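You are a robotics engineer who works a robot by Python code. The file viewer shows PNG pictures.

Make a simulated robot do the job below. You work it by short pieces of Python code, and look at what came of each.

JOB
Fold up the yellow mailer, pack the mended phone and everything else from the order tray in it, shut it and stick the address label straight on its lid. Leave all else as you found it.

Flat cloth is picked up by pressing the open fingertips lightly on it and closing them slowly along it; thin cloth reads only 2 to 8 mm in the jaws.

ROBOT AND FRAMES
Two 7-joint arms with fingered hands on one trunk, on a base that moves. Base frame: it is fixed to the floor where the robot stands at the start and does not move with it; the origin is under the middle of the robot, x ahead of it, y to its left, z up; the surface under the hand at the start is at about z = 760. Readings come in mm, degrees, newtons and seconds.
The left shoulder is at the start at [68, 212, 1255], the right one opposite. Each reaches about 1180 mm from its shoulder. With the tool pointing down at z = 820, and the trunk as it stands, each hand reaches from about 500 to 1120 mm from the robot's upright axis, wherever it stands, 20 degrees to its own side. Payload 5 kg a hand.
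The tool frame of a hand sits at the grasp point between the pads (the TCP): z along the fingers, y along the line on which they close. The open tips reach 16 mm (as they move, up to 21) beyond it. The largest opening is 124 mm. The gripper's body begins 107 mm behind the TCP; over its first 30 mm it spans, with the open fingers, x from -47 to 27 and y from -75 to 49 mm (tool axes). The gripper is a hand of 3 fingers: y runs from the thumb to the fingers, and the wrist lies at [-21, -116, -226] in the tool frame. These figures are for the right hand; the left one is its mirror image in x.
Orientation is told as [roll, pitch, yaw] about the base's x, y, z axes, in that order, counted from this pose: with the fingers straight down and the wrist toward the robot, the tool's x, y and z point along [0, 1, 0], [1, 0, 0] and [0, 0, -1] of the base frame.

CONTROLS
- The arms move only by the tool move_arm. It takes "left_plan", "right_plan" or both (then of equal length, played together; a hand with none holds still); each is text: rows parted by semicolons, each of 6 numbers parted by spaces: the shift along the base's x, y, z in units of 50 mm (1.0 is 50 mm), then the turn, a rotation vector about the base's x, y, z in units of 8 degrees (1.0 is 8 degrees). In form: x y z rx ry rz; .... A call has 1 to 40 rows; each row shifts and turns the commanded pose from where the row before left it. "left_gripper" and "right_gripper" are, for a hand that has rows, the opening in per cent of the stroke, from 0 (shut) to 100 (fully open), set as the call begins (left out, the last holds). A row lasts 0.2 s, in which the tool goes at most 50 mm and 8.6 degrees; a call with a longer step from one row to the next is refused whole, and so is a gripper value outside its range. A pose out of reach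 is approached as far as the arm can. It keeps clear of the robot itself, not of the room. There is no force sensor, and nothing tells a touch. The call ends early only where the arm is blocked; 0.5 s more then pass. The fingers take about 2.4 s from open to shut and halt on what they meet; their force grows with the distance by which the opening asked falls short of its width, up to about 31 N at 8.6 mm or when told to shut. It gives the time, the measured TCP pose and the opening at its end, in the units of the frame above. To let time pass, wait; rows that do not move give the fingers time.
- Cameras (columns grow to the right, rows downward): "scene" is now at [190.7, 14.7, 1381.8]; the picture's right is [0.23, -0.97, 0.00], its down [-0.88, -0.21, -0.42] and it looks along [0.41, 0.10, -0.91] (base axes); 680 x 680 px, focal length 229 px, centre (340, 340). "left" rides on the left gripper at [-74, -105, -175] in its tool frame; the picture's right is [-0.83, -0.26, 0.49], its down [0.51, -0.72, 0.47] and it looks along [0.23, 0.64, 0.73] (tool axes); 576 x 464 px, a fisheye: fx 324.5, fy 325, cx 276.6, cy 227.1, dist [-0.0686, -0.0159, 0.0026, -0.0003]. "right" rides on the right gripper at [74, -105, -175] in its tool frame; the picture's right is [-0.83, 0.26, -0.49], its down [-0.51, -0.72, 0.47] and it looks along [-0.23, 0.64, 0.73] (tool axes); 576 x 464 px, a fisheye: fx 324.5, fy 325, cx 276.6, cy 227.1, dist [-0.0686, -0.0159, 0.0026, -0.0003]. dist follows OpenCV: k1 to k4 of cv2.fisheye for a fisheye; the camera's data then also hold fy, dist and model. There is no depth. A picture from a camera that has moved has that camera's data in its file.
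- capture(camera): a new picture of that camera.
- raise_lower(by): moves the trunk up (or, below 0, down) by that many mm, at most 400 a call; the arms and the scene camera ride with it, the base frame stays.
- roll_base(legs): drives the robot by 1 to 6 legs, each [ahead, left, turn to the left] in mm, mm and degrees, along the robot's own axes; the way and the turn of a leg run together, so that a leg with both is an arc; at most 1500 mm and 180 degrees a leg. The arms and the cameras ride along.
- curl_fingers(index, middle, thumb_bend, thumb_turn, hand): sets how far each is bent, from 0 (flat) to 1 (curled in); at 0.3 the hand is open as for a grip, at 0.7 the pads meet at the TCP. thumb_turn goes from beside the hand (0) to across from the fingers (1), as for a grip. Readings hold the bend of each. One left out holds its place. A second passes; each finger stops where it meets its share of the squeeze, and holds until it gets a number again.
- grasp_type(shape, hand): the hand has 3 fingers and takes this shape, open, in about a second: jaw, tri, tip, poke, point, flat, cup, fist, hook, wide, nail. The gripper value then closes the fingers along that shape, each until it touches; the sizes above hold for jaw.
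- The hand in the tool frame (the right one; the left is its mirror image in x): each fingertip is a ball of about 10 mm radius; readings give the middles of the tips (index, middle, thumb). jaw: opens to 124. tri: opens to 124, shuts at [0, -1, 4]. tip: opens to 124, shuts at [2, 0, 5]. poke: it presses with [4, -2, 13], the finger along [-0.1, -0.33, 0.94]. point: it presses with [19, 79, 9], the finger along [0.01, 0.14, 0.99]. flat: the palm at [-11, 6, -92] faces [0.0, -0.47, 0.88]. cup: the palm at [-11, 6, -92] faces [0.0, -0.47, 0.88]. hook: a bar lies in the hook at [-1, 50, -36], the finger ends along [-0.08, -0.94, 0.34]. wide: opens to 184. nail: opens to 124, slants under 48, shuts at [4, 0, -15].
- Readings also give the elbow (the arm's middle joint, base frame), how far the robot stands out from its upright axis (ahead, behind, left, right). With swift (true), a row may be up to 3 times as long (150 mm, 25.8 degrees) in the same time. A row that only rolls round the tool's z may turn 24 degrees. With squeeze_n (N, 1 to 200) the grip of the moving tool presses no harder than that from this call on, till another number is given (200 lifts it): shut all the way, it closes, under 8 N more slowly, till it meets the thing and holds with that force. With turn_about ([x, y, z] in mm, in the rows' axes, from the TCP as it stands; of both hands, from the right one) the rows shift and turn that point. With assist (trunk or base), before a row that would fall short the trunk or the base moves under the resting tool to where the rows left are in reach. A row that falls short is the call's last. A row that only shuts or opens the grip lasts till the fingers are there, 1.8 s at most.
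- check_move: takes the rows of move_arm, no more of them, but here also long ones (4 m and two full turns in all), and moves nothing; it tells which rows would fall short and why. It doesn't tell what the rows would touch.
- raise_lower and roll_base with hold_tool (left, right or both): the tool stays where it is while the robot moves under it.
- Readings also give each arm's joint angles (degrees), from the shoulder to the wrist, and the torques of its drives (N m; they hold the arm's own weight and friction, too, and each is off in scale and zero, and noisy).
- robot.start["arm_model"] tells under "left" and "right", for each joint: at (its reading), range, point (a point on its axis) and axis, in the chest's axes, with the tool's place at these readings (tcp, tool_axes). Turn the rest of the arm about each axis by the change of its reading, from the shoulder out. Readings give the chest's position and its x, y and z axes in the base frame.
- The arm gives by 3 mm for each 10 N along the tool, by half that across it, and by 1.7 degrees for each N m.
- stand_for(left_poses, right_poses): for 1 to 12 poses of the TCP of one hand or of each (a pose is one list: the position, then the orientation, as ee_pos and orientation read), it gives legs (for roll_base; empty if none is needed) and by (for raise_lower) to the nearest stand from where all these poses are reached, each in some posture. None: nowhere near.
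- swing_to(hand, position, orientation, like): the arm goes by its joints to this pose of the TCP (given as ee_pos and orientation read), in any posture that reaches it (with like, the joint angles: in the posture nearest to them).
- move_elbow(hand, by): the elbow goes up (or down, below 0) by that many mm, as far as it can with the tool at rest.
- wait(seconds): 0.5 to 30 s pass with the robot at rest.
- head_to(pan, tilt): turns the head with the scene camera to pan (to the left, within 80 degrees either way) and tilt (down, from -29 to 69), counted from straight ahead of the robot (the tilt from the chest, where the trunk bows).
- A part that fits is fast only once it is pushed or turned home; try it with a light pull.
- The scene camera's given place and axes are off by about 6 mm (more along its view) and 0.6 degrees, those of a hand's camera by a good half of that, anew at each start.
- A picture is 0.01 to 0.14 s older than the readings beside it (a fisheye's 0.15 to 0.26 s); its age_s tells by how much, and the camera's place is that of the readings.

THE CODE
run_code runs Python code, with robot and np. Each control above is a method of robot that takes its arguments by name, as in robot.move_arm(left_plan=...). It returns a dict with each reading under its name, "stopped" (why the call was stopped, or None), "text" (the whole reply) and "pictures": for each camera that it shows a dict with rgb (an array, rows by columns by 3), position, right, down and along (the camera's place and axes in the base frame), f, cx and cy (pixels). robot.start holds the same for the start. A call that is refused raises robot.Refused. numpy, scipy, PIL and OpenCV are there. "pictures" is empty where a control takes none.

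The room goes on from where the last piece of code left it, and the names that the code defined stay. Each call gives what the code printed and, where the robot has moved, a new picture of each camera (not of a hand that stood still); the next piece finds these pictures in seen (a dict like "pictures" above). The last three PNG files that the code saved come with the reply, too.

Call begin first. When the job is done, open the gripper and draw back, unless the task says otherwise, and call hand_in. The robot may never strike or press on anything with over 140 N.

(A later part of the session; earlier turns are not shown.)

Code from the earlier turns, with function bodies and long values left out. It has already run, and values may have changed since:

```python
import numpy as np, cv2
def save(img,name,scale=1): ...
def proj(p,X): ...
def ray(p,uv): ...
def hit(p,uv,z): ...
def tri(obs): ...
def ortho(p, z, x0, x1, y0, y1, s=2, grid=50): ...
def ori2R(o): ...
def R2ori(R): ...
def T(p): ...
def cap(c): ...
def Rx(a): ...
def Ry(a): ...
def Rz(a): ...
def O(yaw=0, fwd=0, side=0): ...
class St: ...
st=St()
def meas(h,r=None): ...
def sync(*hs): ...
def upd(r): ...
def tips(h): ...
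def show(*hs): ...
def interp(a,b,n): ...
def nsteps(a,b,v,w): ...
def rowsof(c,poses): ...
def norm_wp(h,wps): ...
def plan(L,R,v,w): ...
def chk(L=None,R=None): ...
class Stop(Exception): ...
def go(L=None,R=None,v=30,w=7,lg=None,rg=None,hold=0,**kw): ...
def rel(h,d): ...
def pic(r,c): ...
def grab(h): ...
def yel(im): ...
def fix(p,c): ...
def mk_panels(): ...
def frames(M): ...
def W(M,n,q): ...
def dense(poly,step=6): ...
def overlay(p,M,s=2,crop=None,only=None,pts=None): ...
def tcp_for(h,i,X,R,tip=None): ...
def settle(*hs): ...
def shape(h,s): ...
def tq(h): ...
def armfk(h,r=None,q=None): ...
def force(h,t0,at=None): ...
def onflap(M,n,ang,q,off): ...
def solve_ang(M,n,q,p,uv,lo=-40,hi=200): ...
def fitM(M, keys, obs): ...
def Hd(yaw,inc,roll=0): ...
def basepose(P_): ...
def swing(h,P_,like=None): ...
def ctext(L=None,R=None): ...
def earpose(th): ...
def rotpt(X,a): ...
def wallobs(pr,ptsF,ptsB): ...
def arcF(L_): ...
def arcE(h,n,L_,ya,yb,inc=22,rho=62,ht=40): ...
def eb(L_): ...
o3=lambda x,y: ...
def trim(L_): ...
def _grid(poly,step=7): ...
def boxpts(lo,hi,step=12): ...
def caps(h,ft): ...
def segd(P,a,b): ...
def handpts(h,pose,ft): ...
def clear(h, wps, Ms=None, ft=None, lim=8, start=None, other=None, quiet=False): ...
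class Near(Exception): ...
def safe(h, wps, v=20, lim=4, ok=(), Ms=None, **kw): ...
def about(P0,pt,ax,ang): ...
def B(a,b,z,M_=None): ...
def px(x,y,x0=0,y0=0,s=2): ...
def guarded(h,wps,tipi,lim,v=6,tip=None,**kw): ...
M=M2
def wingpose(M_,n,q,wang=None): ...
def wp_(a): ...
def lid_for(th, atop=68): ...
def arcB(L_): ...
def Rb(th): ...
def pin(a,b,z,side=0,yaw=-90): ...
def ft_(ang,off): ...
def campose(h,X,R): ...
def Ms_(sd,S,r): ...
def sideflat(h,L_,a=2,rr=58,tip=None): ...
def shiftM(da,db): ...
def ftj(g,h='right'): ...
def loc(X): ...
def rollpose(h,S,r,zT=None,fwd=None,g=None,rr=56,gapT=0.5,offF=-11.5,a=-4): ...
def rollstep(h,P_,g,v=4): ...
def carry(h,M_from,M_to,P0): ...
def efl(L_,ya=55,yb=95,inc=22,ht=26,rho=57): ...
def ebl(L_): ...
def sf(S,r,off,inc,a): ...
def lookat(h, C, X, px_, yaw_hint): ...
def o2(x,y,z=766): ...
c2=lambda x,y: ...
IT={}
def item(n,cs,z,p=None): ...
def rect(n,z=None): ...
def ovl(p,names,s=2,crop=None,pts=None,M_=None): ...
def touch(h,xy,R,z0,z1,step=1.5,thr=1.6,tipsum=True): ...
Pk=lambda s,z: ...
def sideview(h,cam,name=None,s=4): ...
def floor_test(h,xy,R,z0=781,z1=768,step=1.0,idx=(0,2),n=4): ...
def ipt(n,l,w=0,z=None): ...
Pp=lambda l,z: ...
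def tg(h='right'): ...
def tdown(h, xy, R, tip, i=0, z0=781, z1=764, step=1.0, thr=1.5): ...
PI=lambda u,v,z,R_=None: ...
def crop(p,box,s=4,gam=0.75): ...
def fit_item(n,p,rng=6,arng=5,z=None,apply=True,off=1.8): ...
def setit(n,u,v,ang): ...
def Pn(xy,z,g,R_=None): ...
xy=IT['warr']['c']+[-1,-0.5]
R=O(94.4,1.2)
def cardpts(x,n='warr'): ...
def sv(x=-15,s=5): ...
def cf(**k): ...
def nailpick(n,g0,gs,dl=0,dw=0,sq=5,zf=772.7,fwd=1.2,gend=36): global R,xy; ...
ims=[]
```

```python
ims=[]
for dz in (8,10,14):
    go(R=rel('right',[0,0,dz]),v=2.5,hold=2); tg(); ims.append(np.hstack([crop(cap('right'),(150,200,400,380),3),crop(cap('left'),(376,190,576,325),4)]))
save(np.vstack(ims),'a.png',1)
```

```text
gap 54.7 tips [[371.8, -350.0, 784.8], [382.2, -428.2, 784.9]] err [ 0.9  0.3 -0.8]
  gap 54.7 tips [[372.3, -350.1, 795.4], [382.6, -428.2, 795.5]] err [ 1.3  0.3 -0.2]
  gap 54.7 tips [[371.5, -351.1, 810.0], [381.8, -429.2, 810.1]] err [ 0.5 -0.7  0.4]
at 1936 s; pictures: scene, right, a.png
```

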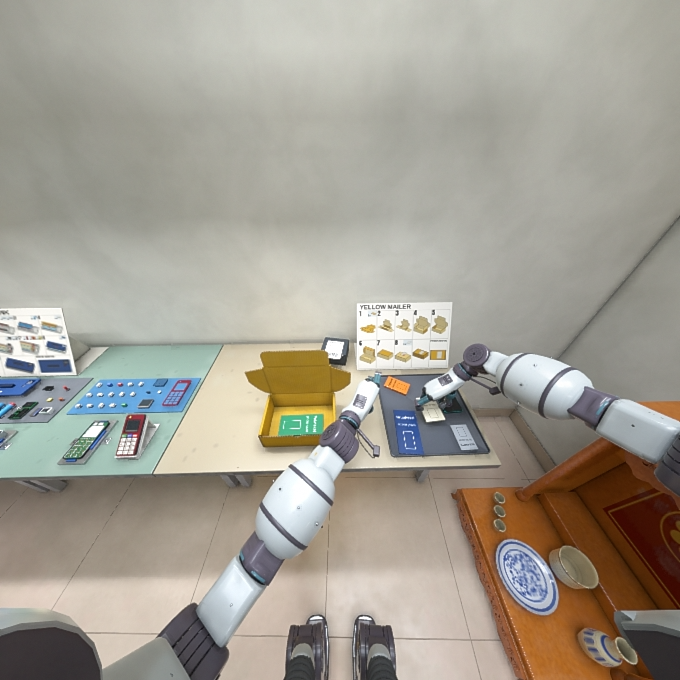

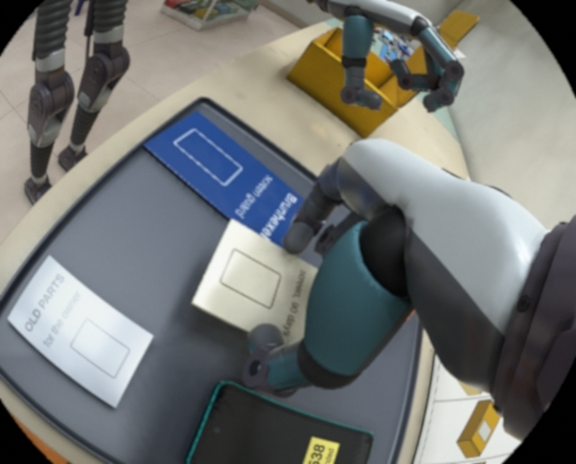

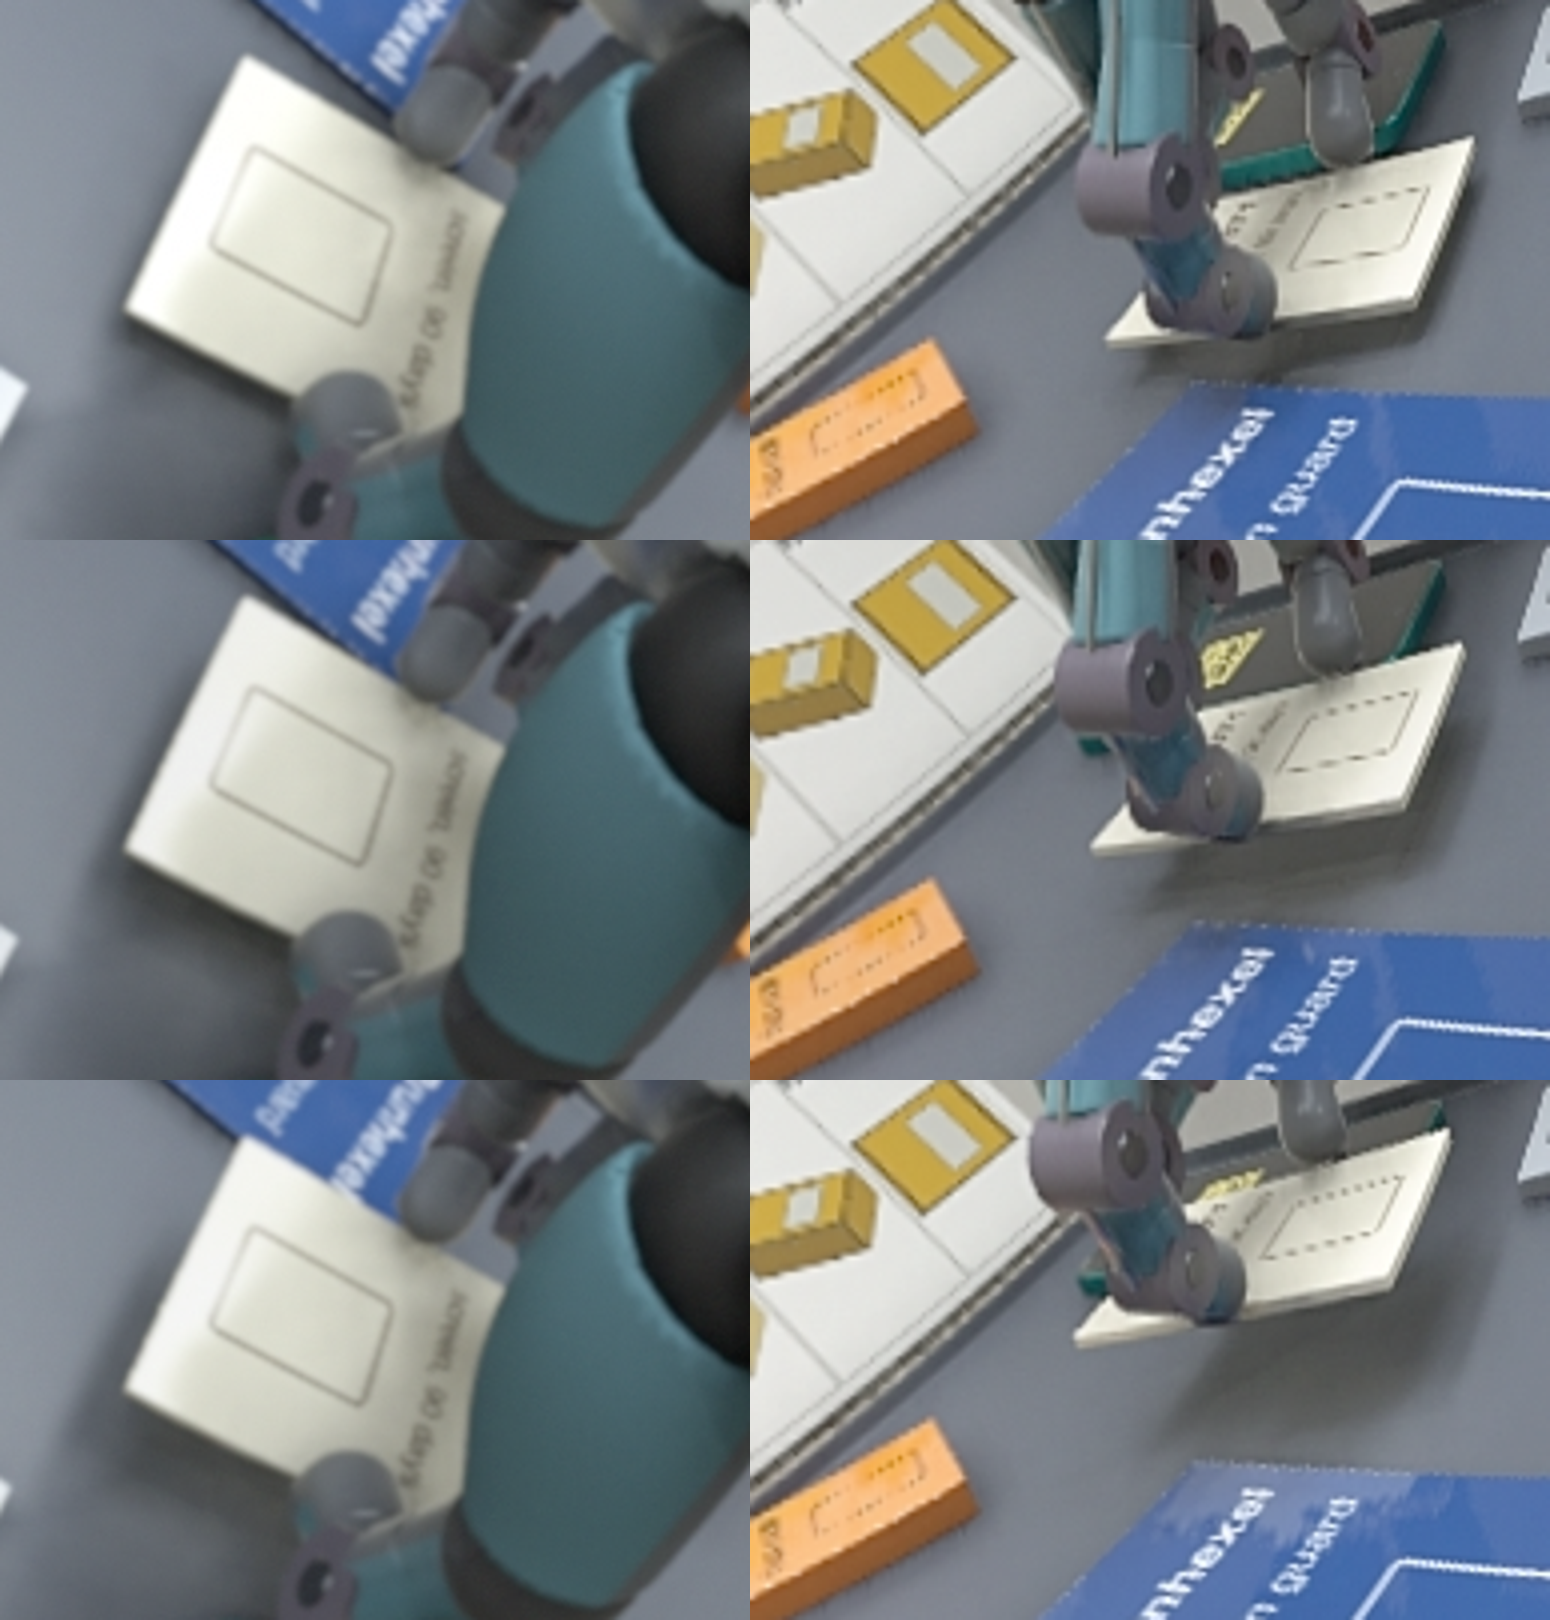

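```python
LBOX=((250,290,960),O(-55,20))
safe('left',[((330,-160,950),O(-30,42)),((250,60,995),O(-50,25)),LBOX],v=30,lim=12); tg()
ftn=np.array(st.r['right_fingertips']); midn=ftn[[0,2]].mean(0); print(midn)
Rb=O(90,1.2,-4)
PM=lambda X,R_:(np.array(X,float)-R_@midn,R_)
wb=[PM((350,-330,840),O(92,1.2,-2)),PM((325,-200,880),Rb),PM(B(-5,0,882),Rb),PM(B(0,0,870),Rb),PM(B(0,0,790),Rb)]
clear('right',wb,lim=25); ctext(R=wb)
```

```text
gap 54.7 tips [[371.4, -350.7, 809.8], [381.7, -428.9, 809.9]] err [ 0.5 -0.3  0.2]
[  2.3   1.  -10.2]
right near: {'tuck/wrist': (15, 4), 'lid/wrist': (18, 4), 'wR/wrist': (18, 4), 'base/tip0': (17, 4), 'table/tip0': (20, 4), 'base/tip2': (17, 4), 'table/tip2': (20, 4)}
every row is in reach
at 1941 s; pictures: scene, left
```

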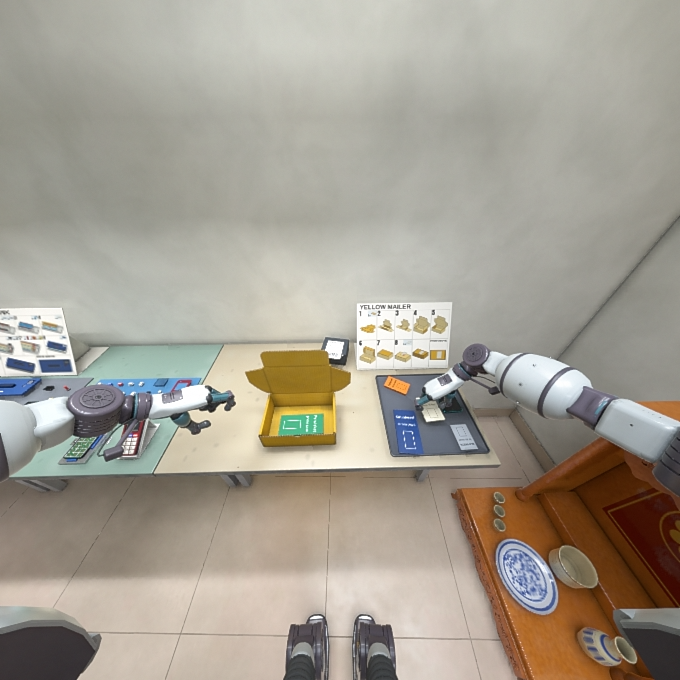

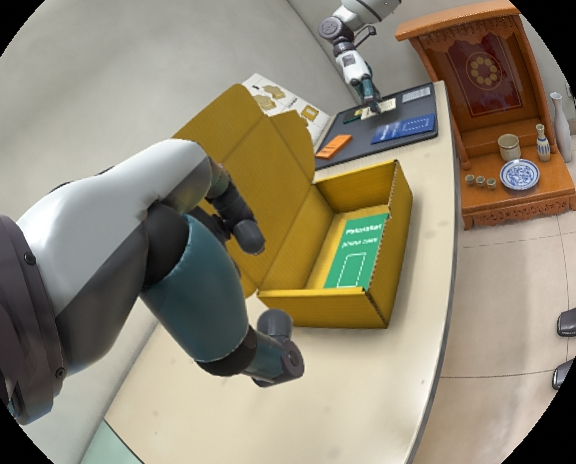

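```python
go(R=wb[:3],v=14,w=3); tg()
go(R=[PM(B(0,0,860),Rb),PM(B(0,0,815),Rb)],v=10,hold=1); tg()
pl=cap('left'); pr=cap('right'); save(np.hstack([overlay(pr,M,s=2),overlay(pl,M,s=2)]),'a.png',1)
```

```text
gap 54.7 tips [[330.7, 128.5, 881.3], [331.0, 49.7, 881.8]] err [-0.1  0.1 -0.4]
  gap 55.1 tips [[336.6, 128.0, 813.6], [337.1, 49.2, 814.0]] err [ 0.9 -0.4 -1.2]
at 1951 s; pictures: scene, right
```

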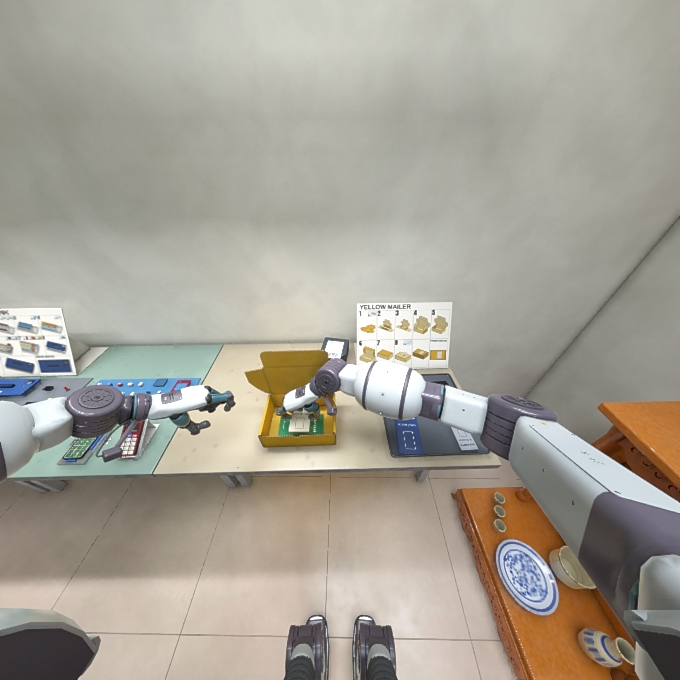

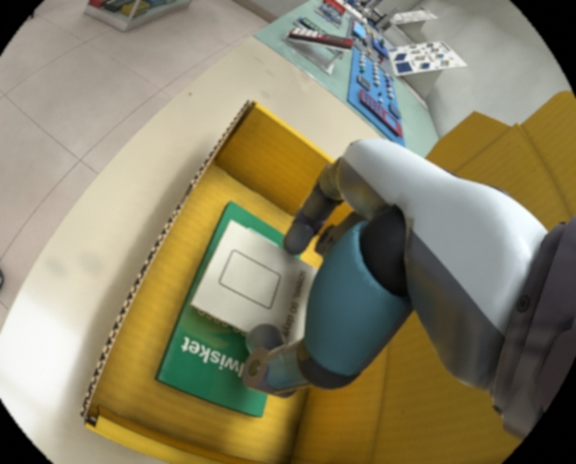

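```python
Rb2=O(90,1.2,-2.5)
go(R=PM(B(0,0,796),Rb2),v=6)
for z in (792,789.5): go(R=PM(B(0,0,z),Rb2),v=3,hold=1); tg()
go(R=rel('right',[0,0,6.5]),rg=53,v=2.2,hold=3); tg()
go(R=rel('right',[0,0,20]),v=6); go(R=[PM(B(-3,0,880),Rb),PM((325,-200,890),Rb)][:1],v=15,hold=1)
pr=cap('right'); save(overlay(pr,M,s=2),'a.png',1)
```

```text
gap 55.1 tips [[337.8, 128.2, 794.4], [338.2, 49.4, 794.5]] err [ 2.1 -0.2  2.5]
  gap 55.1 tips [[336.2, 128.3, 789.7], [336.5, 49.4, 789.8]] err [ 0.4 -0.1  0.3]
  gap 65.4 tips [[339.2, 131.3, 787.9], [338.9, 45.0, 786.5]] err [ 0.3 -0.4  0.9]
at 1958 s; pictures: scene, right, a.png
```

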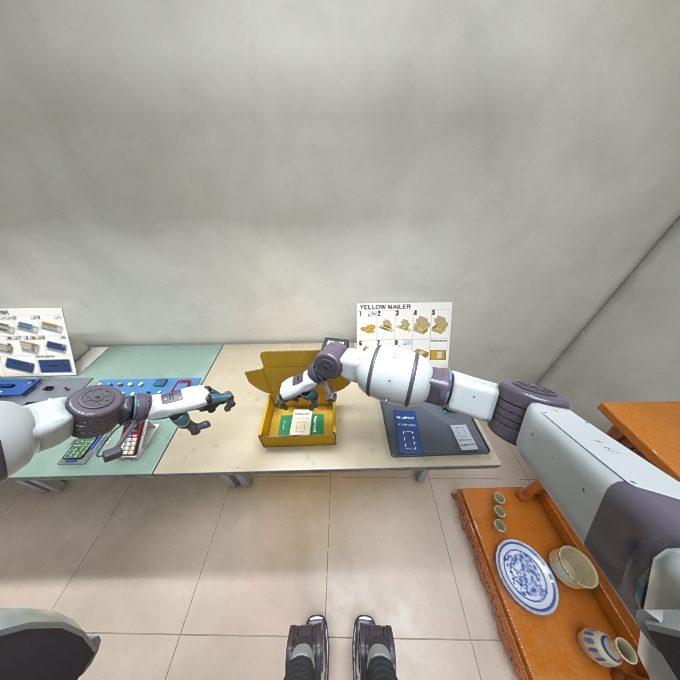

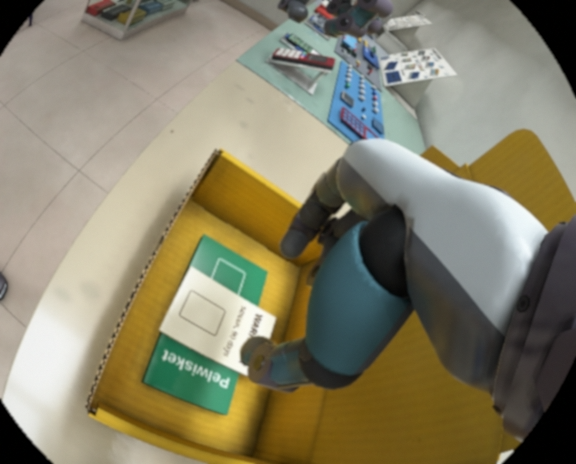

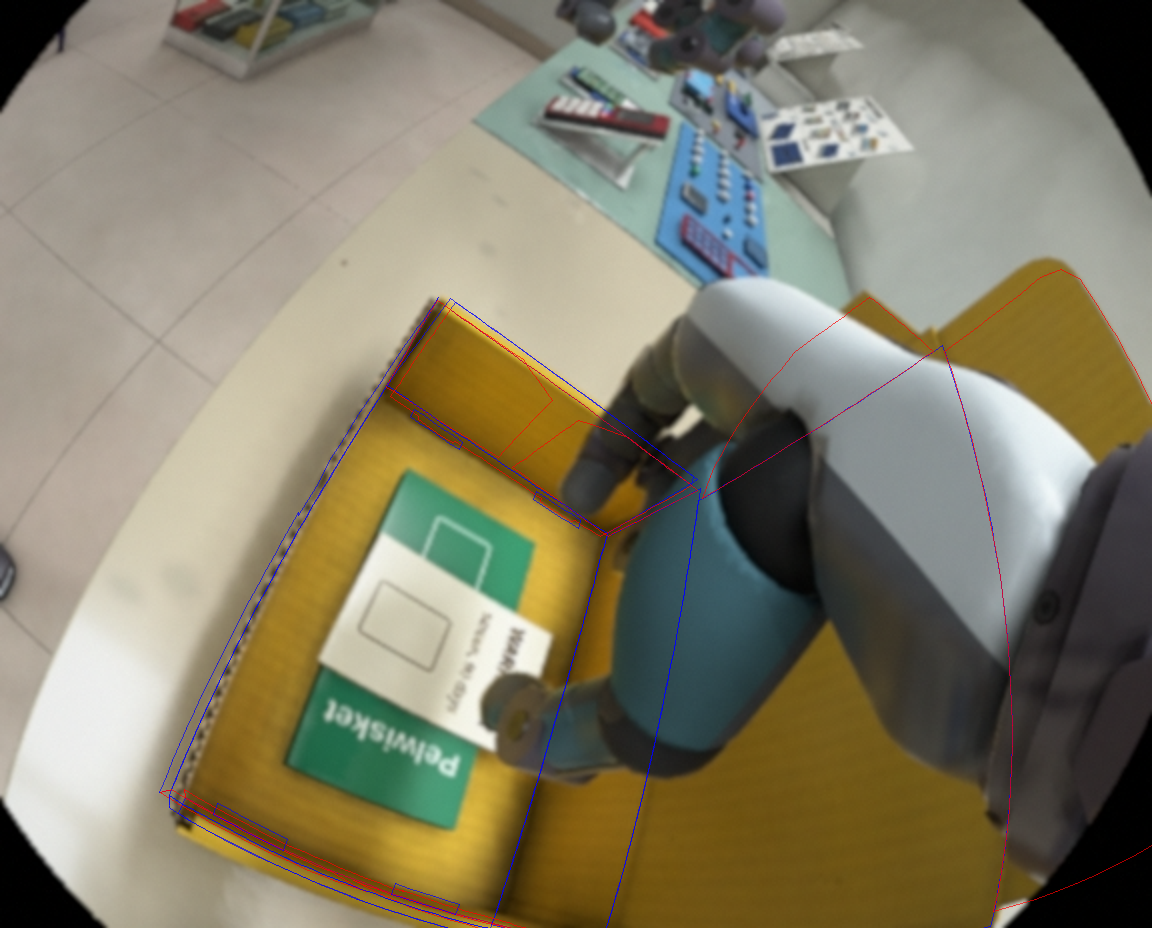

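```python
safe('right',[PM((325,-200,890),Rb),((420,-290,880),O(70,1.4))],v=25,lim=8)
shape('right','jaw'); go(R=rel('right',[0,0,0]),rg=85,hold=8,squeeze_n=200); print(st.r['right_fingertips'],st.r['right_finger_gap'])
Rc=O(IT['cable']['ang'],1.2); xy=ipt('cable',-1,6)
safe('right',[(np.r_[xy,830],Rc)],v=20,lim=8); go(R=(np.r_[xy,798],Rc),v=8,hold=1); show('right')
pr=cap('right'); fit_item('cable',pr,rng=2,arng=1.7,apply=False)
t=tips('right').copy(); t[:,2]=775
save(ovl(pr,IT,s=2,pts=list(t)),'a.png',1)
```

```text
[[7.6, 62.1, 5.3], [-15.3, 61.7, 5.6], [-0.2, -63.8, 2.9]] 104.1
right pos [ 505.7 -292.   799. ] err [ 1.3 -1.1  1. ] rerr [ 0.  -0.4  0.2] gap 104.1 tips [[529.3, -234.0, 795.2], [549.1, -245.5, 795.0], [474.9, -347.8, 794.5]] q [59.8, 43.3, -70.2, 71.8, 95.6, -44.9, -49.8] elb [  72.1 -567.6 1152.2]
cable -> [ 509.4 -294.6   60.7] shift [-0.7 -1.6  0. ] score 7.42
at 1968 s; pictures: scene, right, a.png
```

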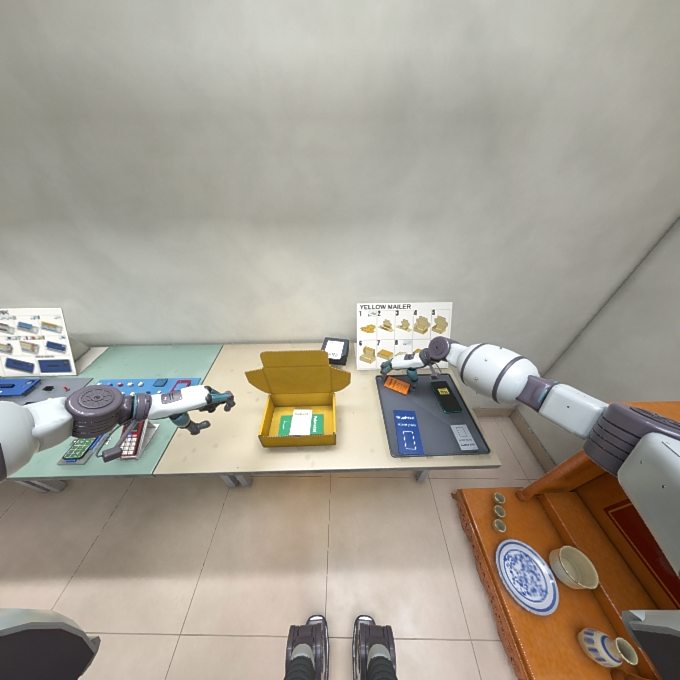

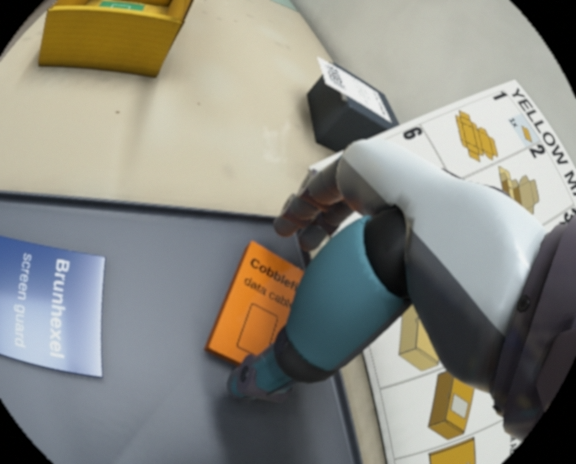

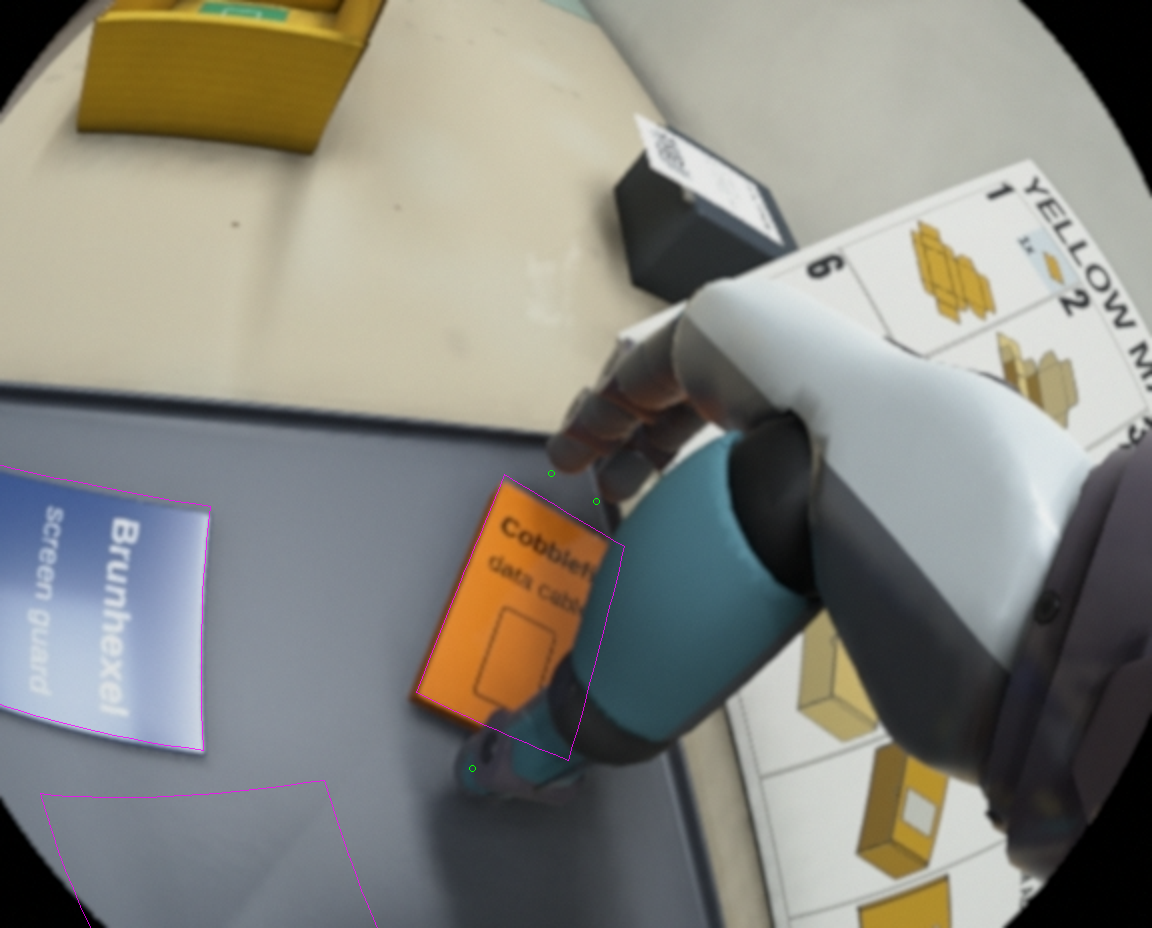

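```python
IT_done={'warr':IT.pop('warr')}
xy=xy+[-1.5,0]
def tg3(h='right'): print('  gap',st.r[h+'_finger_gap'],'tips',tips(h).round(1).tolist(),'err',meas(h)[0]-st.cmd[h][0])
for z in (786,781,778.5,777):
    go(R=(np.r_[xy,z],Rc),v=4); print(z,end=''); tg3()
go(R=rel('right',[0,0,0]),rg=60,hold=5,squeeze_n=8); tg3()
go(R=rel('right',[0,0,7]),v=2.5,hold=2); tg3()
save(crop(cap('right'),(170,190,400,420),4),'a.png',1)
```

```text
786  gap 104.1 tips [[526.7, -232.8, 782.6], [546.5, -244.2, 782.4], [472.4, -346.7, 781.9]] err [0.2 0.1 0.4]
781  gap 104.1 tips [[526.4, -232.2, 777.7], [546.3, -243.6, 777.5], [472.2, -346.1, 777.0]] err [-0.   0.7  0.5]
778.5  gap 104.2 tips [[526.3, -232.3, 774.9], [546.1, -243.8, 774.7], [472.0, -346.2, 774.2]] err [-0.2  0.5  0.2]
777  gap 104.1 tips [[526.2, -232.3, 774.2], [546.0, -243.7, 774.0], [471.9, -346.2, 774.0]] err [-0.3  0.5  1.2]
  gap 89.8 tips [[522.4, -241.3, 775.2], [542.1, -251.6, 775.3], [475.0, -341.1, 777.1]] err [ 0.  -0.7  2.4]
  gap 89.9 tips [[522.6, -241.4, 780.8], [542.3, -251.7, 780.9], [475.1, -341.3, 781.7]] err [ 0.2 -0.9  0.5]
at 1973 s; pictures: scene, right, a.png
```

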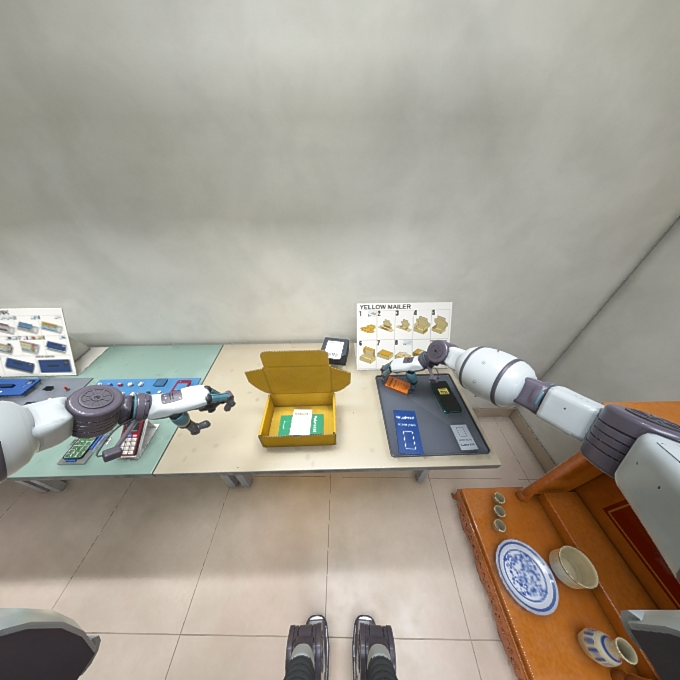

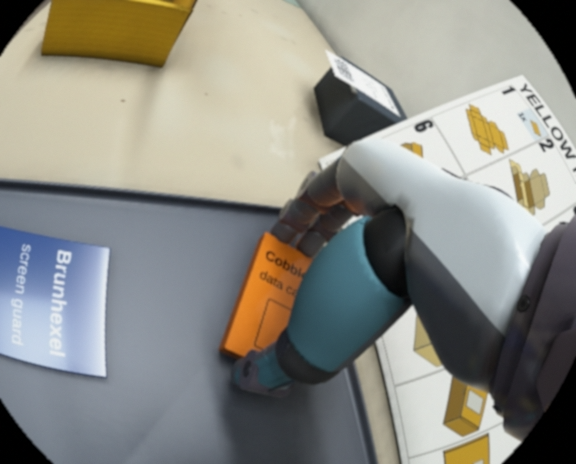

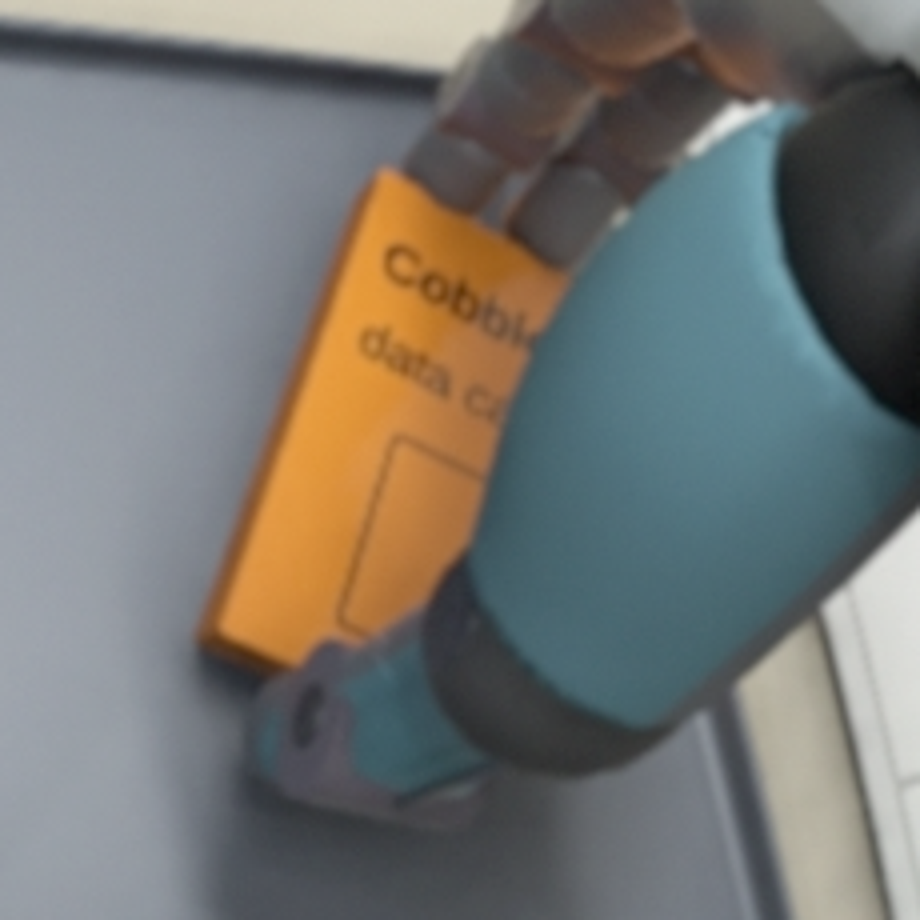

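```python
Rc=O(0,1.2); xy=np.array([480,-258.])
go(R=[((495,-285,786),O(45,1.2)),(np.r_[xy,786],Rc)],v=10,w=4,hold=1); tg3()
go(R=(np.r_[xy,779.5],Rc),v=3,hold=1); tg3()
go(R=rel('right',[0,0,0]),rg=86,hold=4); tg3()
go(R=rel('right',[0,0,45]),v=10,hold=1)
setit('cable',480,-264,0); IT['cable']['L']=93.; IT['cable']['W']=58.; IT['cable']['z']=778
pr=cap('right'); fit_item('cable',pr,rng=4,arng=3.4); save(ovl(pr,IT,s=2),'a.png',1)
go(R=rel('right',[0,0,0]),rg=15,hold=8,squeeze_n=200)
tp=np.array(st.r['right_fingertips'][0])
zc=tdown('right',IT['cable']['c']+[18,8],Rc,tp,z0=796,z1=780); tg3(); go(R=rel('right',[0,0,30]),v=10)
```

```text
gap 90.0 tips [[532.3, -249.6, 781.8], [532.9, -271.8, 781.9], [421.5, -257.3, 779.1]] err [-1.2  0.8 -0.6]
  gap 90.0 tips [[535.0, -250.6, 777.0], [535.6, -272.8, 777.1], [424.2, -258.3, 774.7]] err [ 1.5 -0.2  1.3]
  gap 107.6 tips [[544.0, -250.1, 776.9], [544.8, -274.5, 777.7], [417.5, -258.6, 774.8]] err [ 1.4 -0.3  1.1]
cable -> [ 477.6 -265.6    1.9] shift [-2.4 -1.6  1.9] score 8.97
down [(796, 796.0), (795.0, 795.3), (794.0, 792.6), (793.0, 793.2), (792.0, 792.2), (791.0, 791.4), (790.0, 790.6), (789.0, 788.5), (788.0, 788.3), (787.0, 788.8), (786.0, 788.8)]
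  gap 17.1 tips [[495.3, -256.4, 788.8], [495.8, -279.6, 788.7], [456.0, -264.4, 789.0]] err [-0.3  1.2  2.8]
at 1993 s; pictures: scene, right, a.png
```

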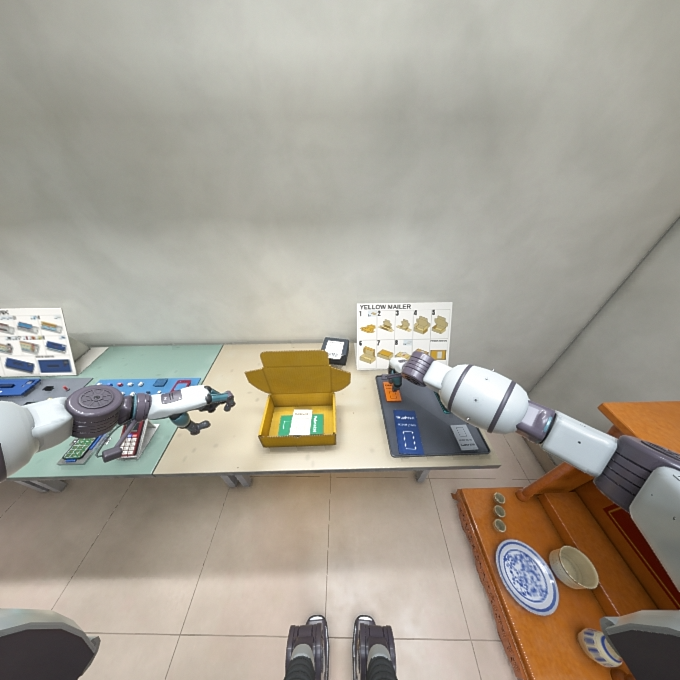

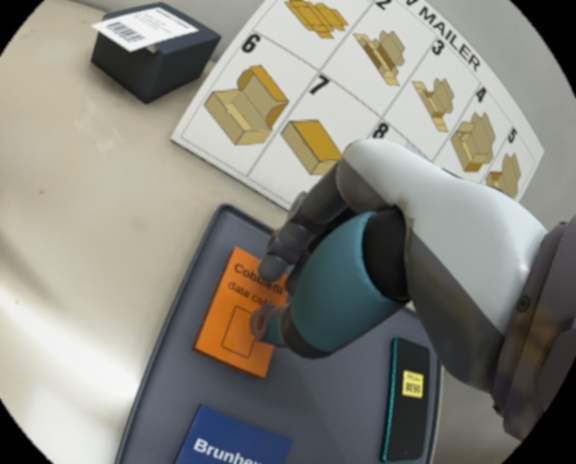

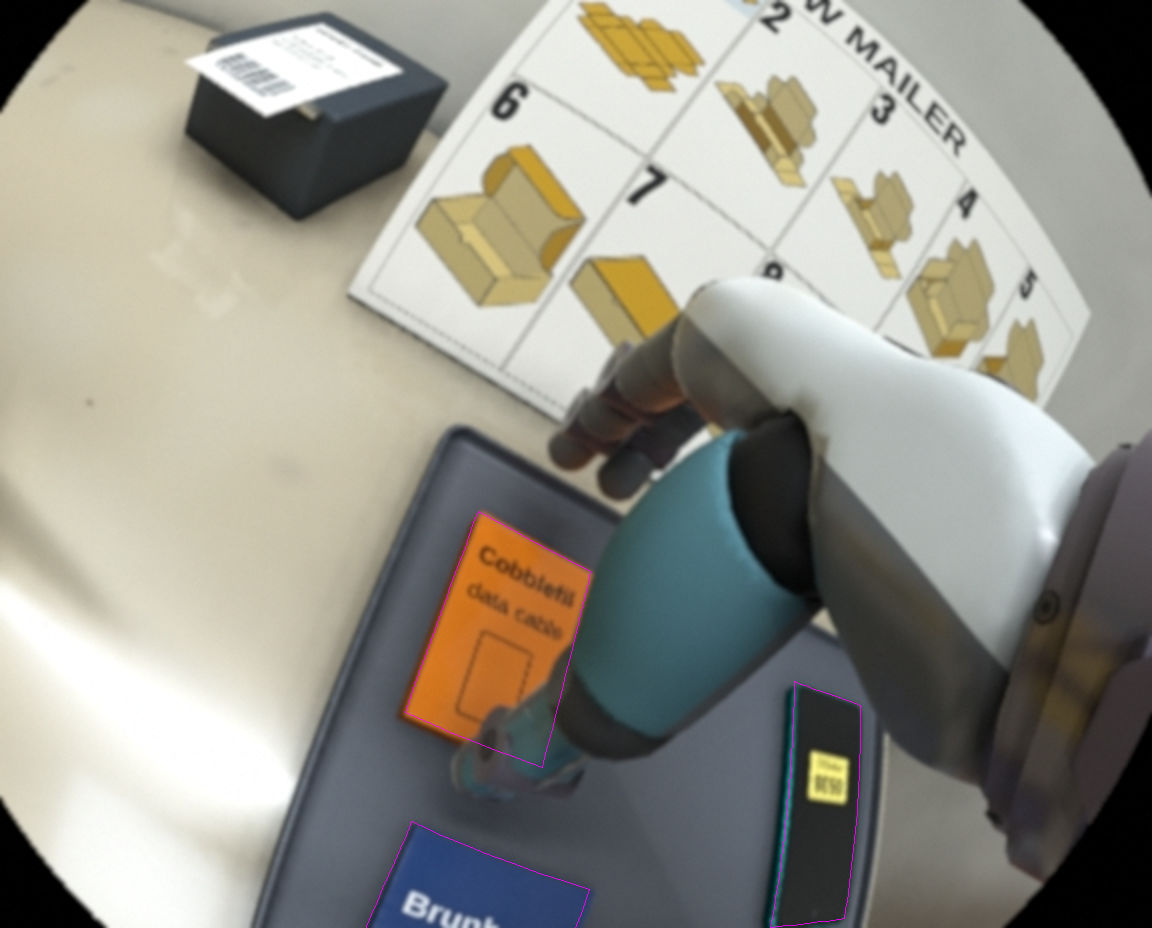

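```python
IT['cable']['z']=778.5
safe('right',[((400,-380,860),O(50,1.2)),((300,-470,840),O(92,1.2))],v=25,lim=8)
shape('right','nail'); go(R=rel('right',[0,0,0]),rg=47,hold=10,squeeze_n=200); tg()
pr=cap('right'); fit_item('bag',pr,rng=2,arng=1.7); fit_item('phone',pr,rng=2,arng=1.7,apply=False)
nailpick('bag',47,(44,42),dl=-1.0,zf=773.5,gend=30,sq=6)
go(R=rel('right',[0,0,13]),v=2.5,hold=2); tg()
save(crop(cap('right'),(150,170,400,420),4),'a.png',1)
```

```text
gap 57.9 tips [[297.9, -431.5, 848.7], [301.6, -511.4, 849.0]] err [ 1.1 -0.7  2.1]
bag -> [ 284.5 -483.5    3.5] shift [0.3 1.5 0.6] score 10.91
phone -> [ 458.6 -484.4    7.8] shift [ 0.2 -0.4  2.4] score 5.32
  gap 57.9 tips [[280.4, -441.9, 790.2], [286.5, -521.7, 790.4]] err [-0.2  1.4  0.5]
bag -> [ 285.9 -483.1    2.9] shift [ 1.4  0.4 -0.6] score 8.66
780  gap 57.9 tips [[280.0, -443.6, 780.2], [286.2, -523.4, 780.4]] err [-0.6  0.7  0.5]
776  gap 57.9 tips [[281.8, -443.8, 777.1], [287.9, -523.6, 777.3]] err [1.1 0.5 1.4]
773.5  gap 57.9 tips [[280.9, -444.1, 776.9], [287.1, -521.4, 777.8]] err [0.2 0.2 3.9]
g 44  gap 56.0 tips [[281.9, -449.6, 775.6], [288.1, -520.7, 776.4]] err [ 1.3 -0.4  3.8]
g 42  gap 55.4 tips [[283.0, -448.5, 775.3], [287.8, -520.1, 776.9]] err [0.3 0.3 5. ]
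  gap 55.4 tips [[283.0, -448.4, 775.3], [287.8, -520.0, 776.9]] err [0.3 0.4 5. ]
  gap 53.0 tips [[280.9, -448.6, 785.6], [285.5, -517.9, 786.2]] err [-1.1  1.3  0.3]
at 2010 s; pictures: scene, right, a.png
```

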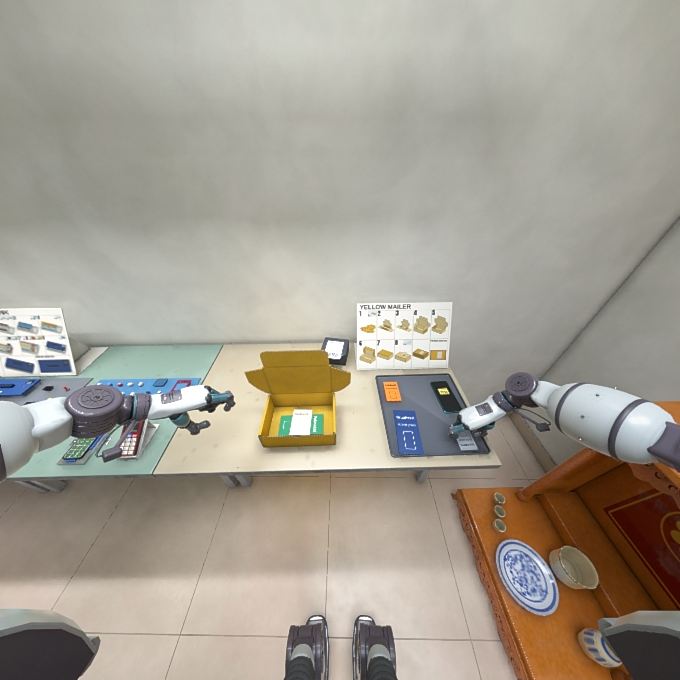

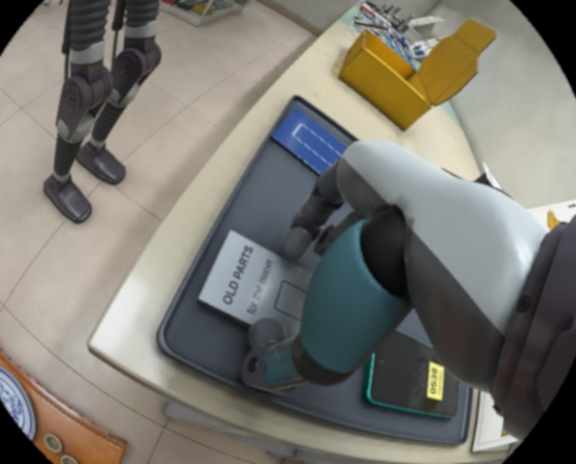

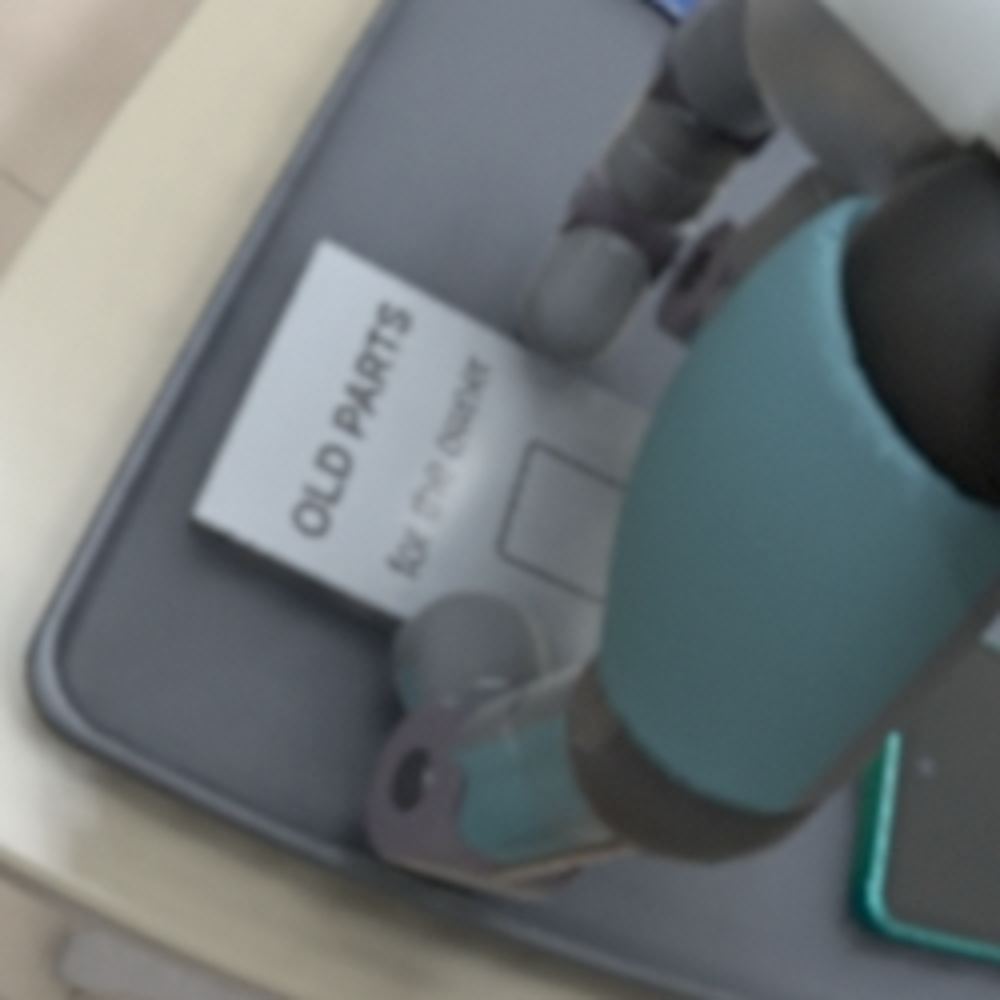

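```python
xy=ipt('phone',0,110); print(xy); R=O(95.4,1.2)
go(R=[Pn((310,-410),793,42),Pn(xy,793,42)],v=14,hold=1); tg()
for z in (782,778,776.5): go(R=Pn(xy,z,42),v=3); print(z,end=''); tg()
go(R=Pn(xy,778.5,49),rg=49,v=3,hold=2); tg()
go(R=Pn(xy,815,49),v=8,hold=1)
setit('bag',*xy,5.4); pr=cap('right'); fit_item('bag',pr,rng=4,arng=3.4); fit_item('phone',pr,rng=2,arng=1.7,apply=False); save(ovl(pr,IT,s=2),'a.png',1)
go(R=rel('right',[0,-30,35]),rg=38,hold=8,squeeze_n=200); print(st.r['right_fingertips'])
for tb in (0.36,0.40,0.44,0.48):
    upd(robot.curl_fingers(thumb_bend=tb,thumb_turn=1,hand='right')); upd(robot.wait(seconds=1.5)); print(tb,st.r['right_fingertips'],st.r['right_bend'])
```

```text
[ 448.  -374.5]
  gap 52.7 tips [[442.9, -340.2, 790.7], [451.6, -409.3, 792.3]] err [-0.2  0.  -0.7]
782  gap 52.7 tips [[444.2, -340.7, 781.3], [452.9, -409.8, 782.9]] err [ 1.1 -0.4  0.9]
778  gap 52.2 tips [[442.8, -340.6, 779.2], [451.6, -410.0, 779.3]] err [-0.1 -0.6  1.5]
776.5  gap 52.1 tips [[443.8, -342.0, 779.0], [451.7, -409.8, 779.0]] err [-0.  -0.4  2.7]
  gap 60.7 tips [[444.1, -335.2, 779.1], [451.2, -415.3, 779.1]] err [-0.9 -0.5  0.3]
bag -> [ 447.8 -370.9    6.1] shift [-0.2  3.5  0.7] score 10.74
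phone -> [ 458.3 -481.8    4.6] shift [-0.1  2.2 -0.8] score 6.99
[[3.2, 33.0, -15.1], [-12.5, -4.3, -57.5], [1.8, -33.8, -16.3]]
0.36 [[3.2, 33.0, -15.1], [-12.5, -4.3, -57.5], [1.0, -64.3, 2.7]] [0.65, 0.93, 0.35, 1.0]
0.4 [[3.2, 33.0, -15.1], [-12.5, -4.3, -57.5], [2.7, -58.7, 4.2]] [0.65, 0.93, 0.37, 1.0]
0.44 [[3.2, 33.0, -15.1], [-12.5, -4.3, -57.5], [3.8, -52.5, 3.4]] [0.65, 0.93, 0.38, 1.0]
0.48 [[3.2, 33.0, -15.1], [-12.5, -4.3, -57.5], [4.0, -45.7, 2.8]] [0.65, 0.93, 0.39, 1.0]
at 2032 s; pictures: scene, right, a.png
```

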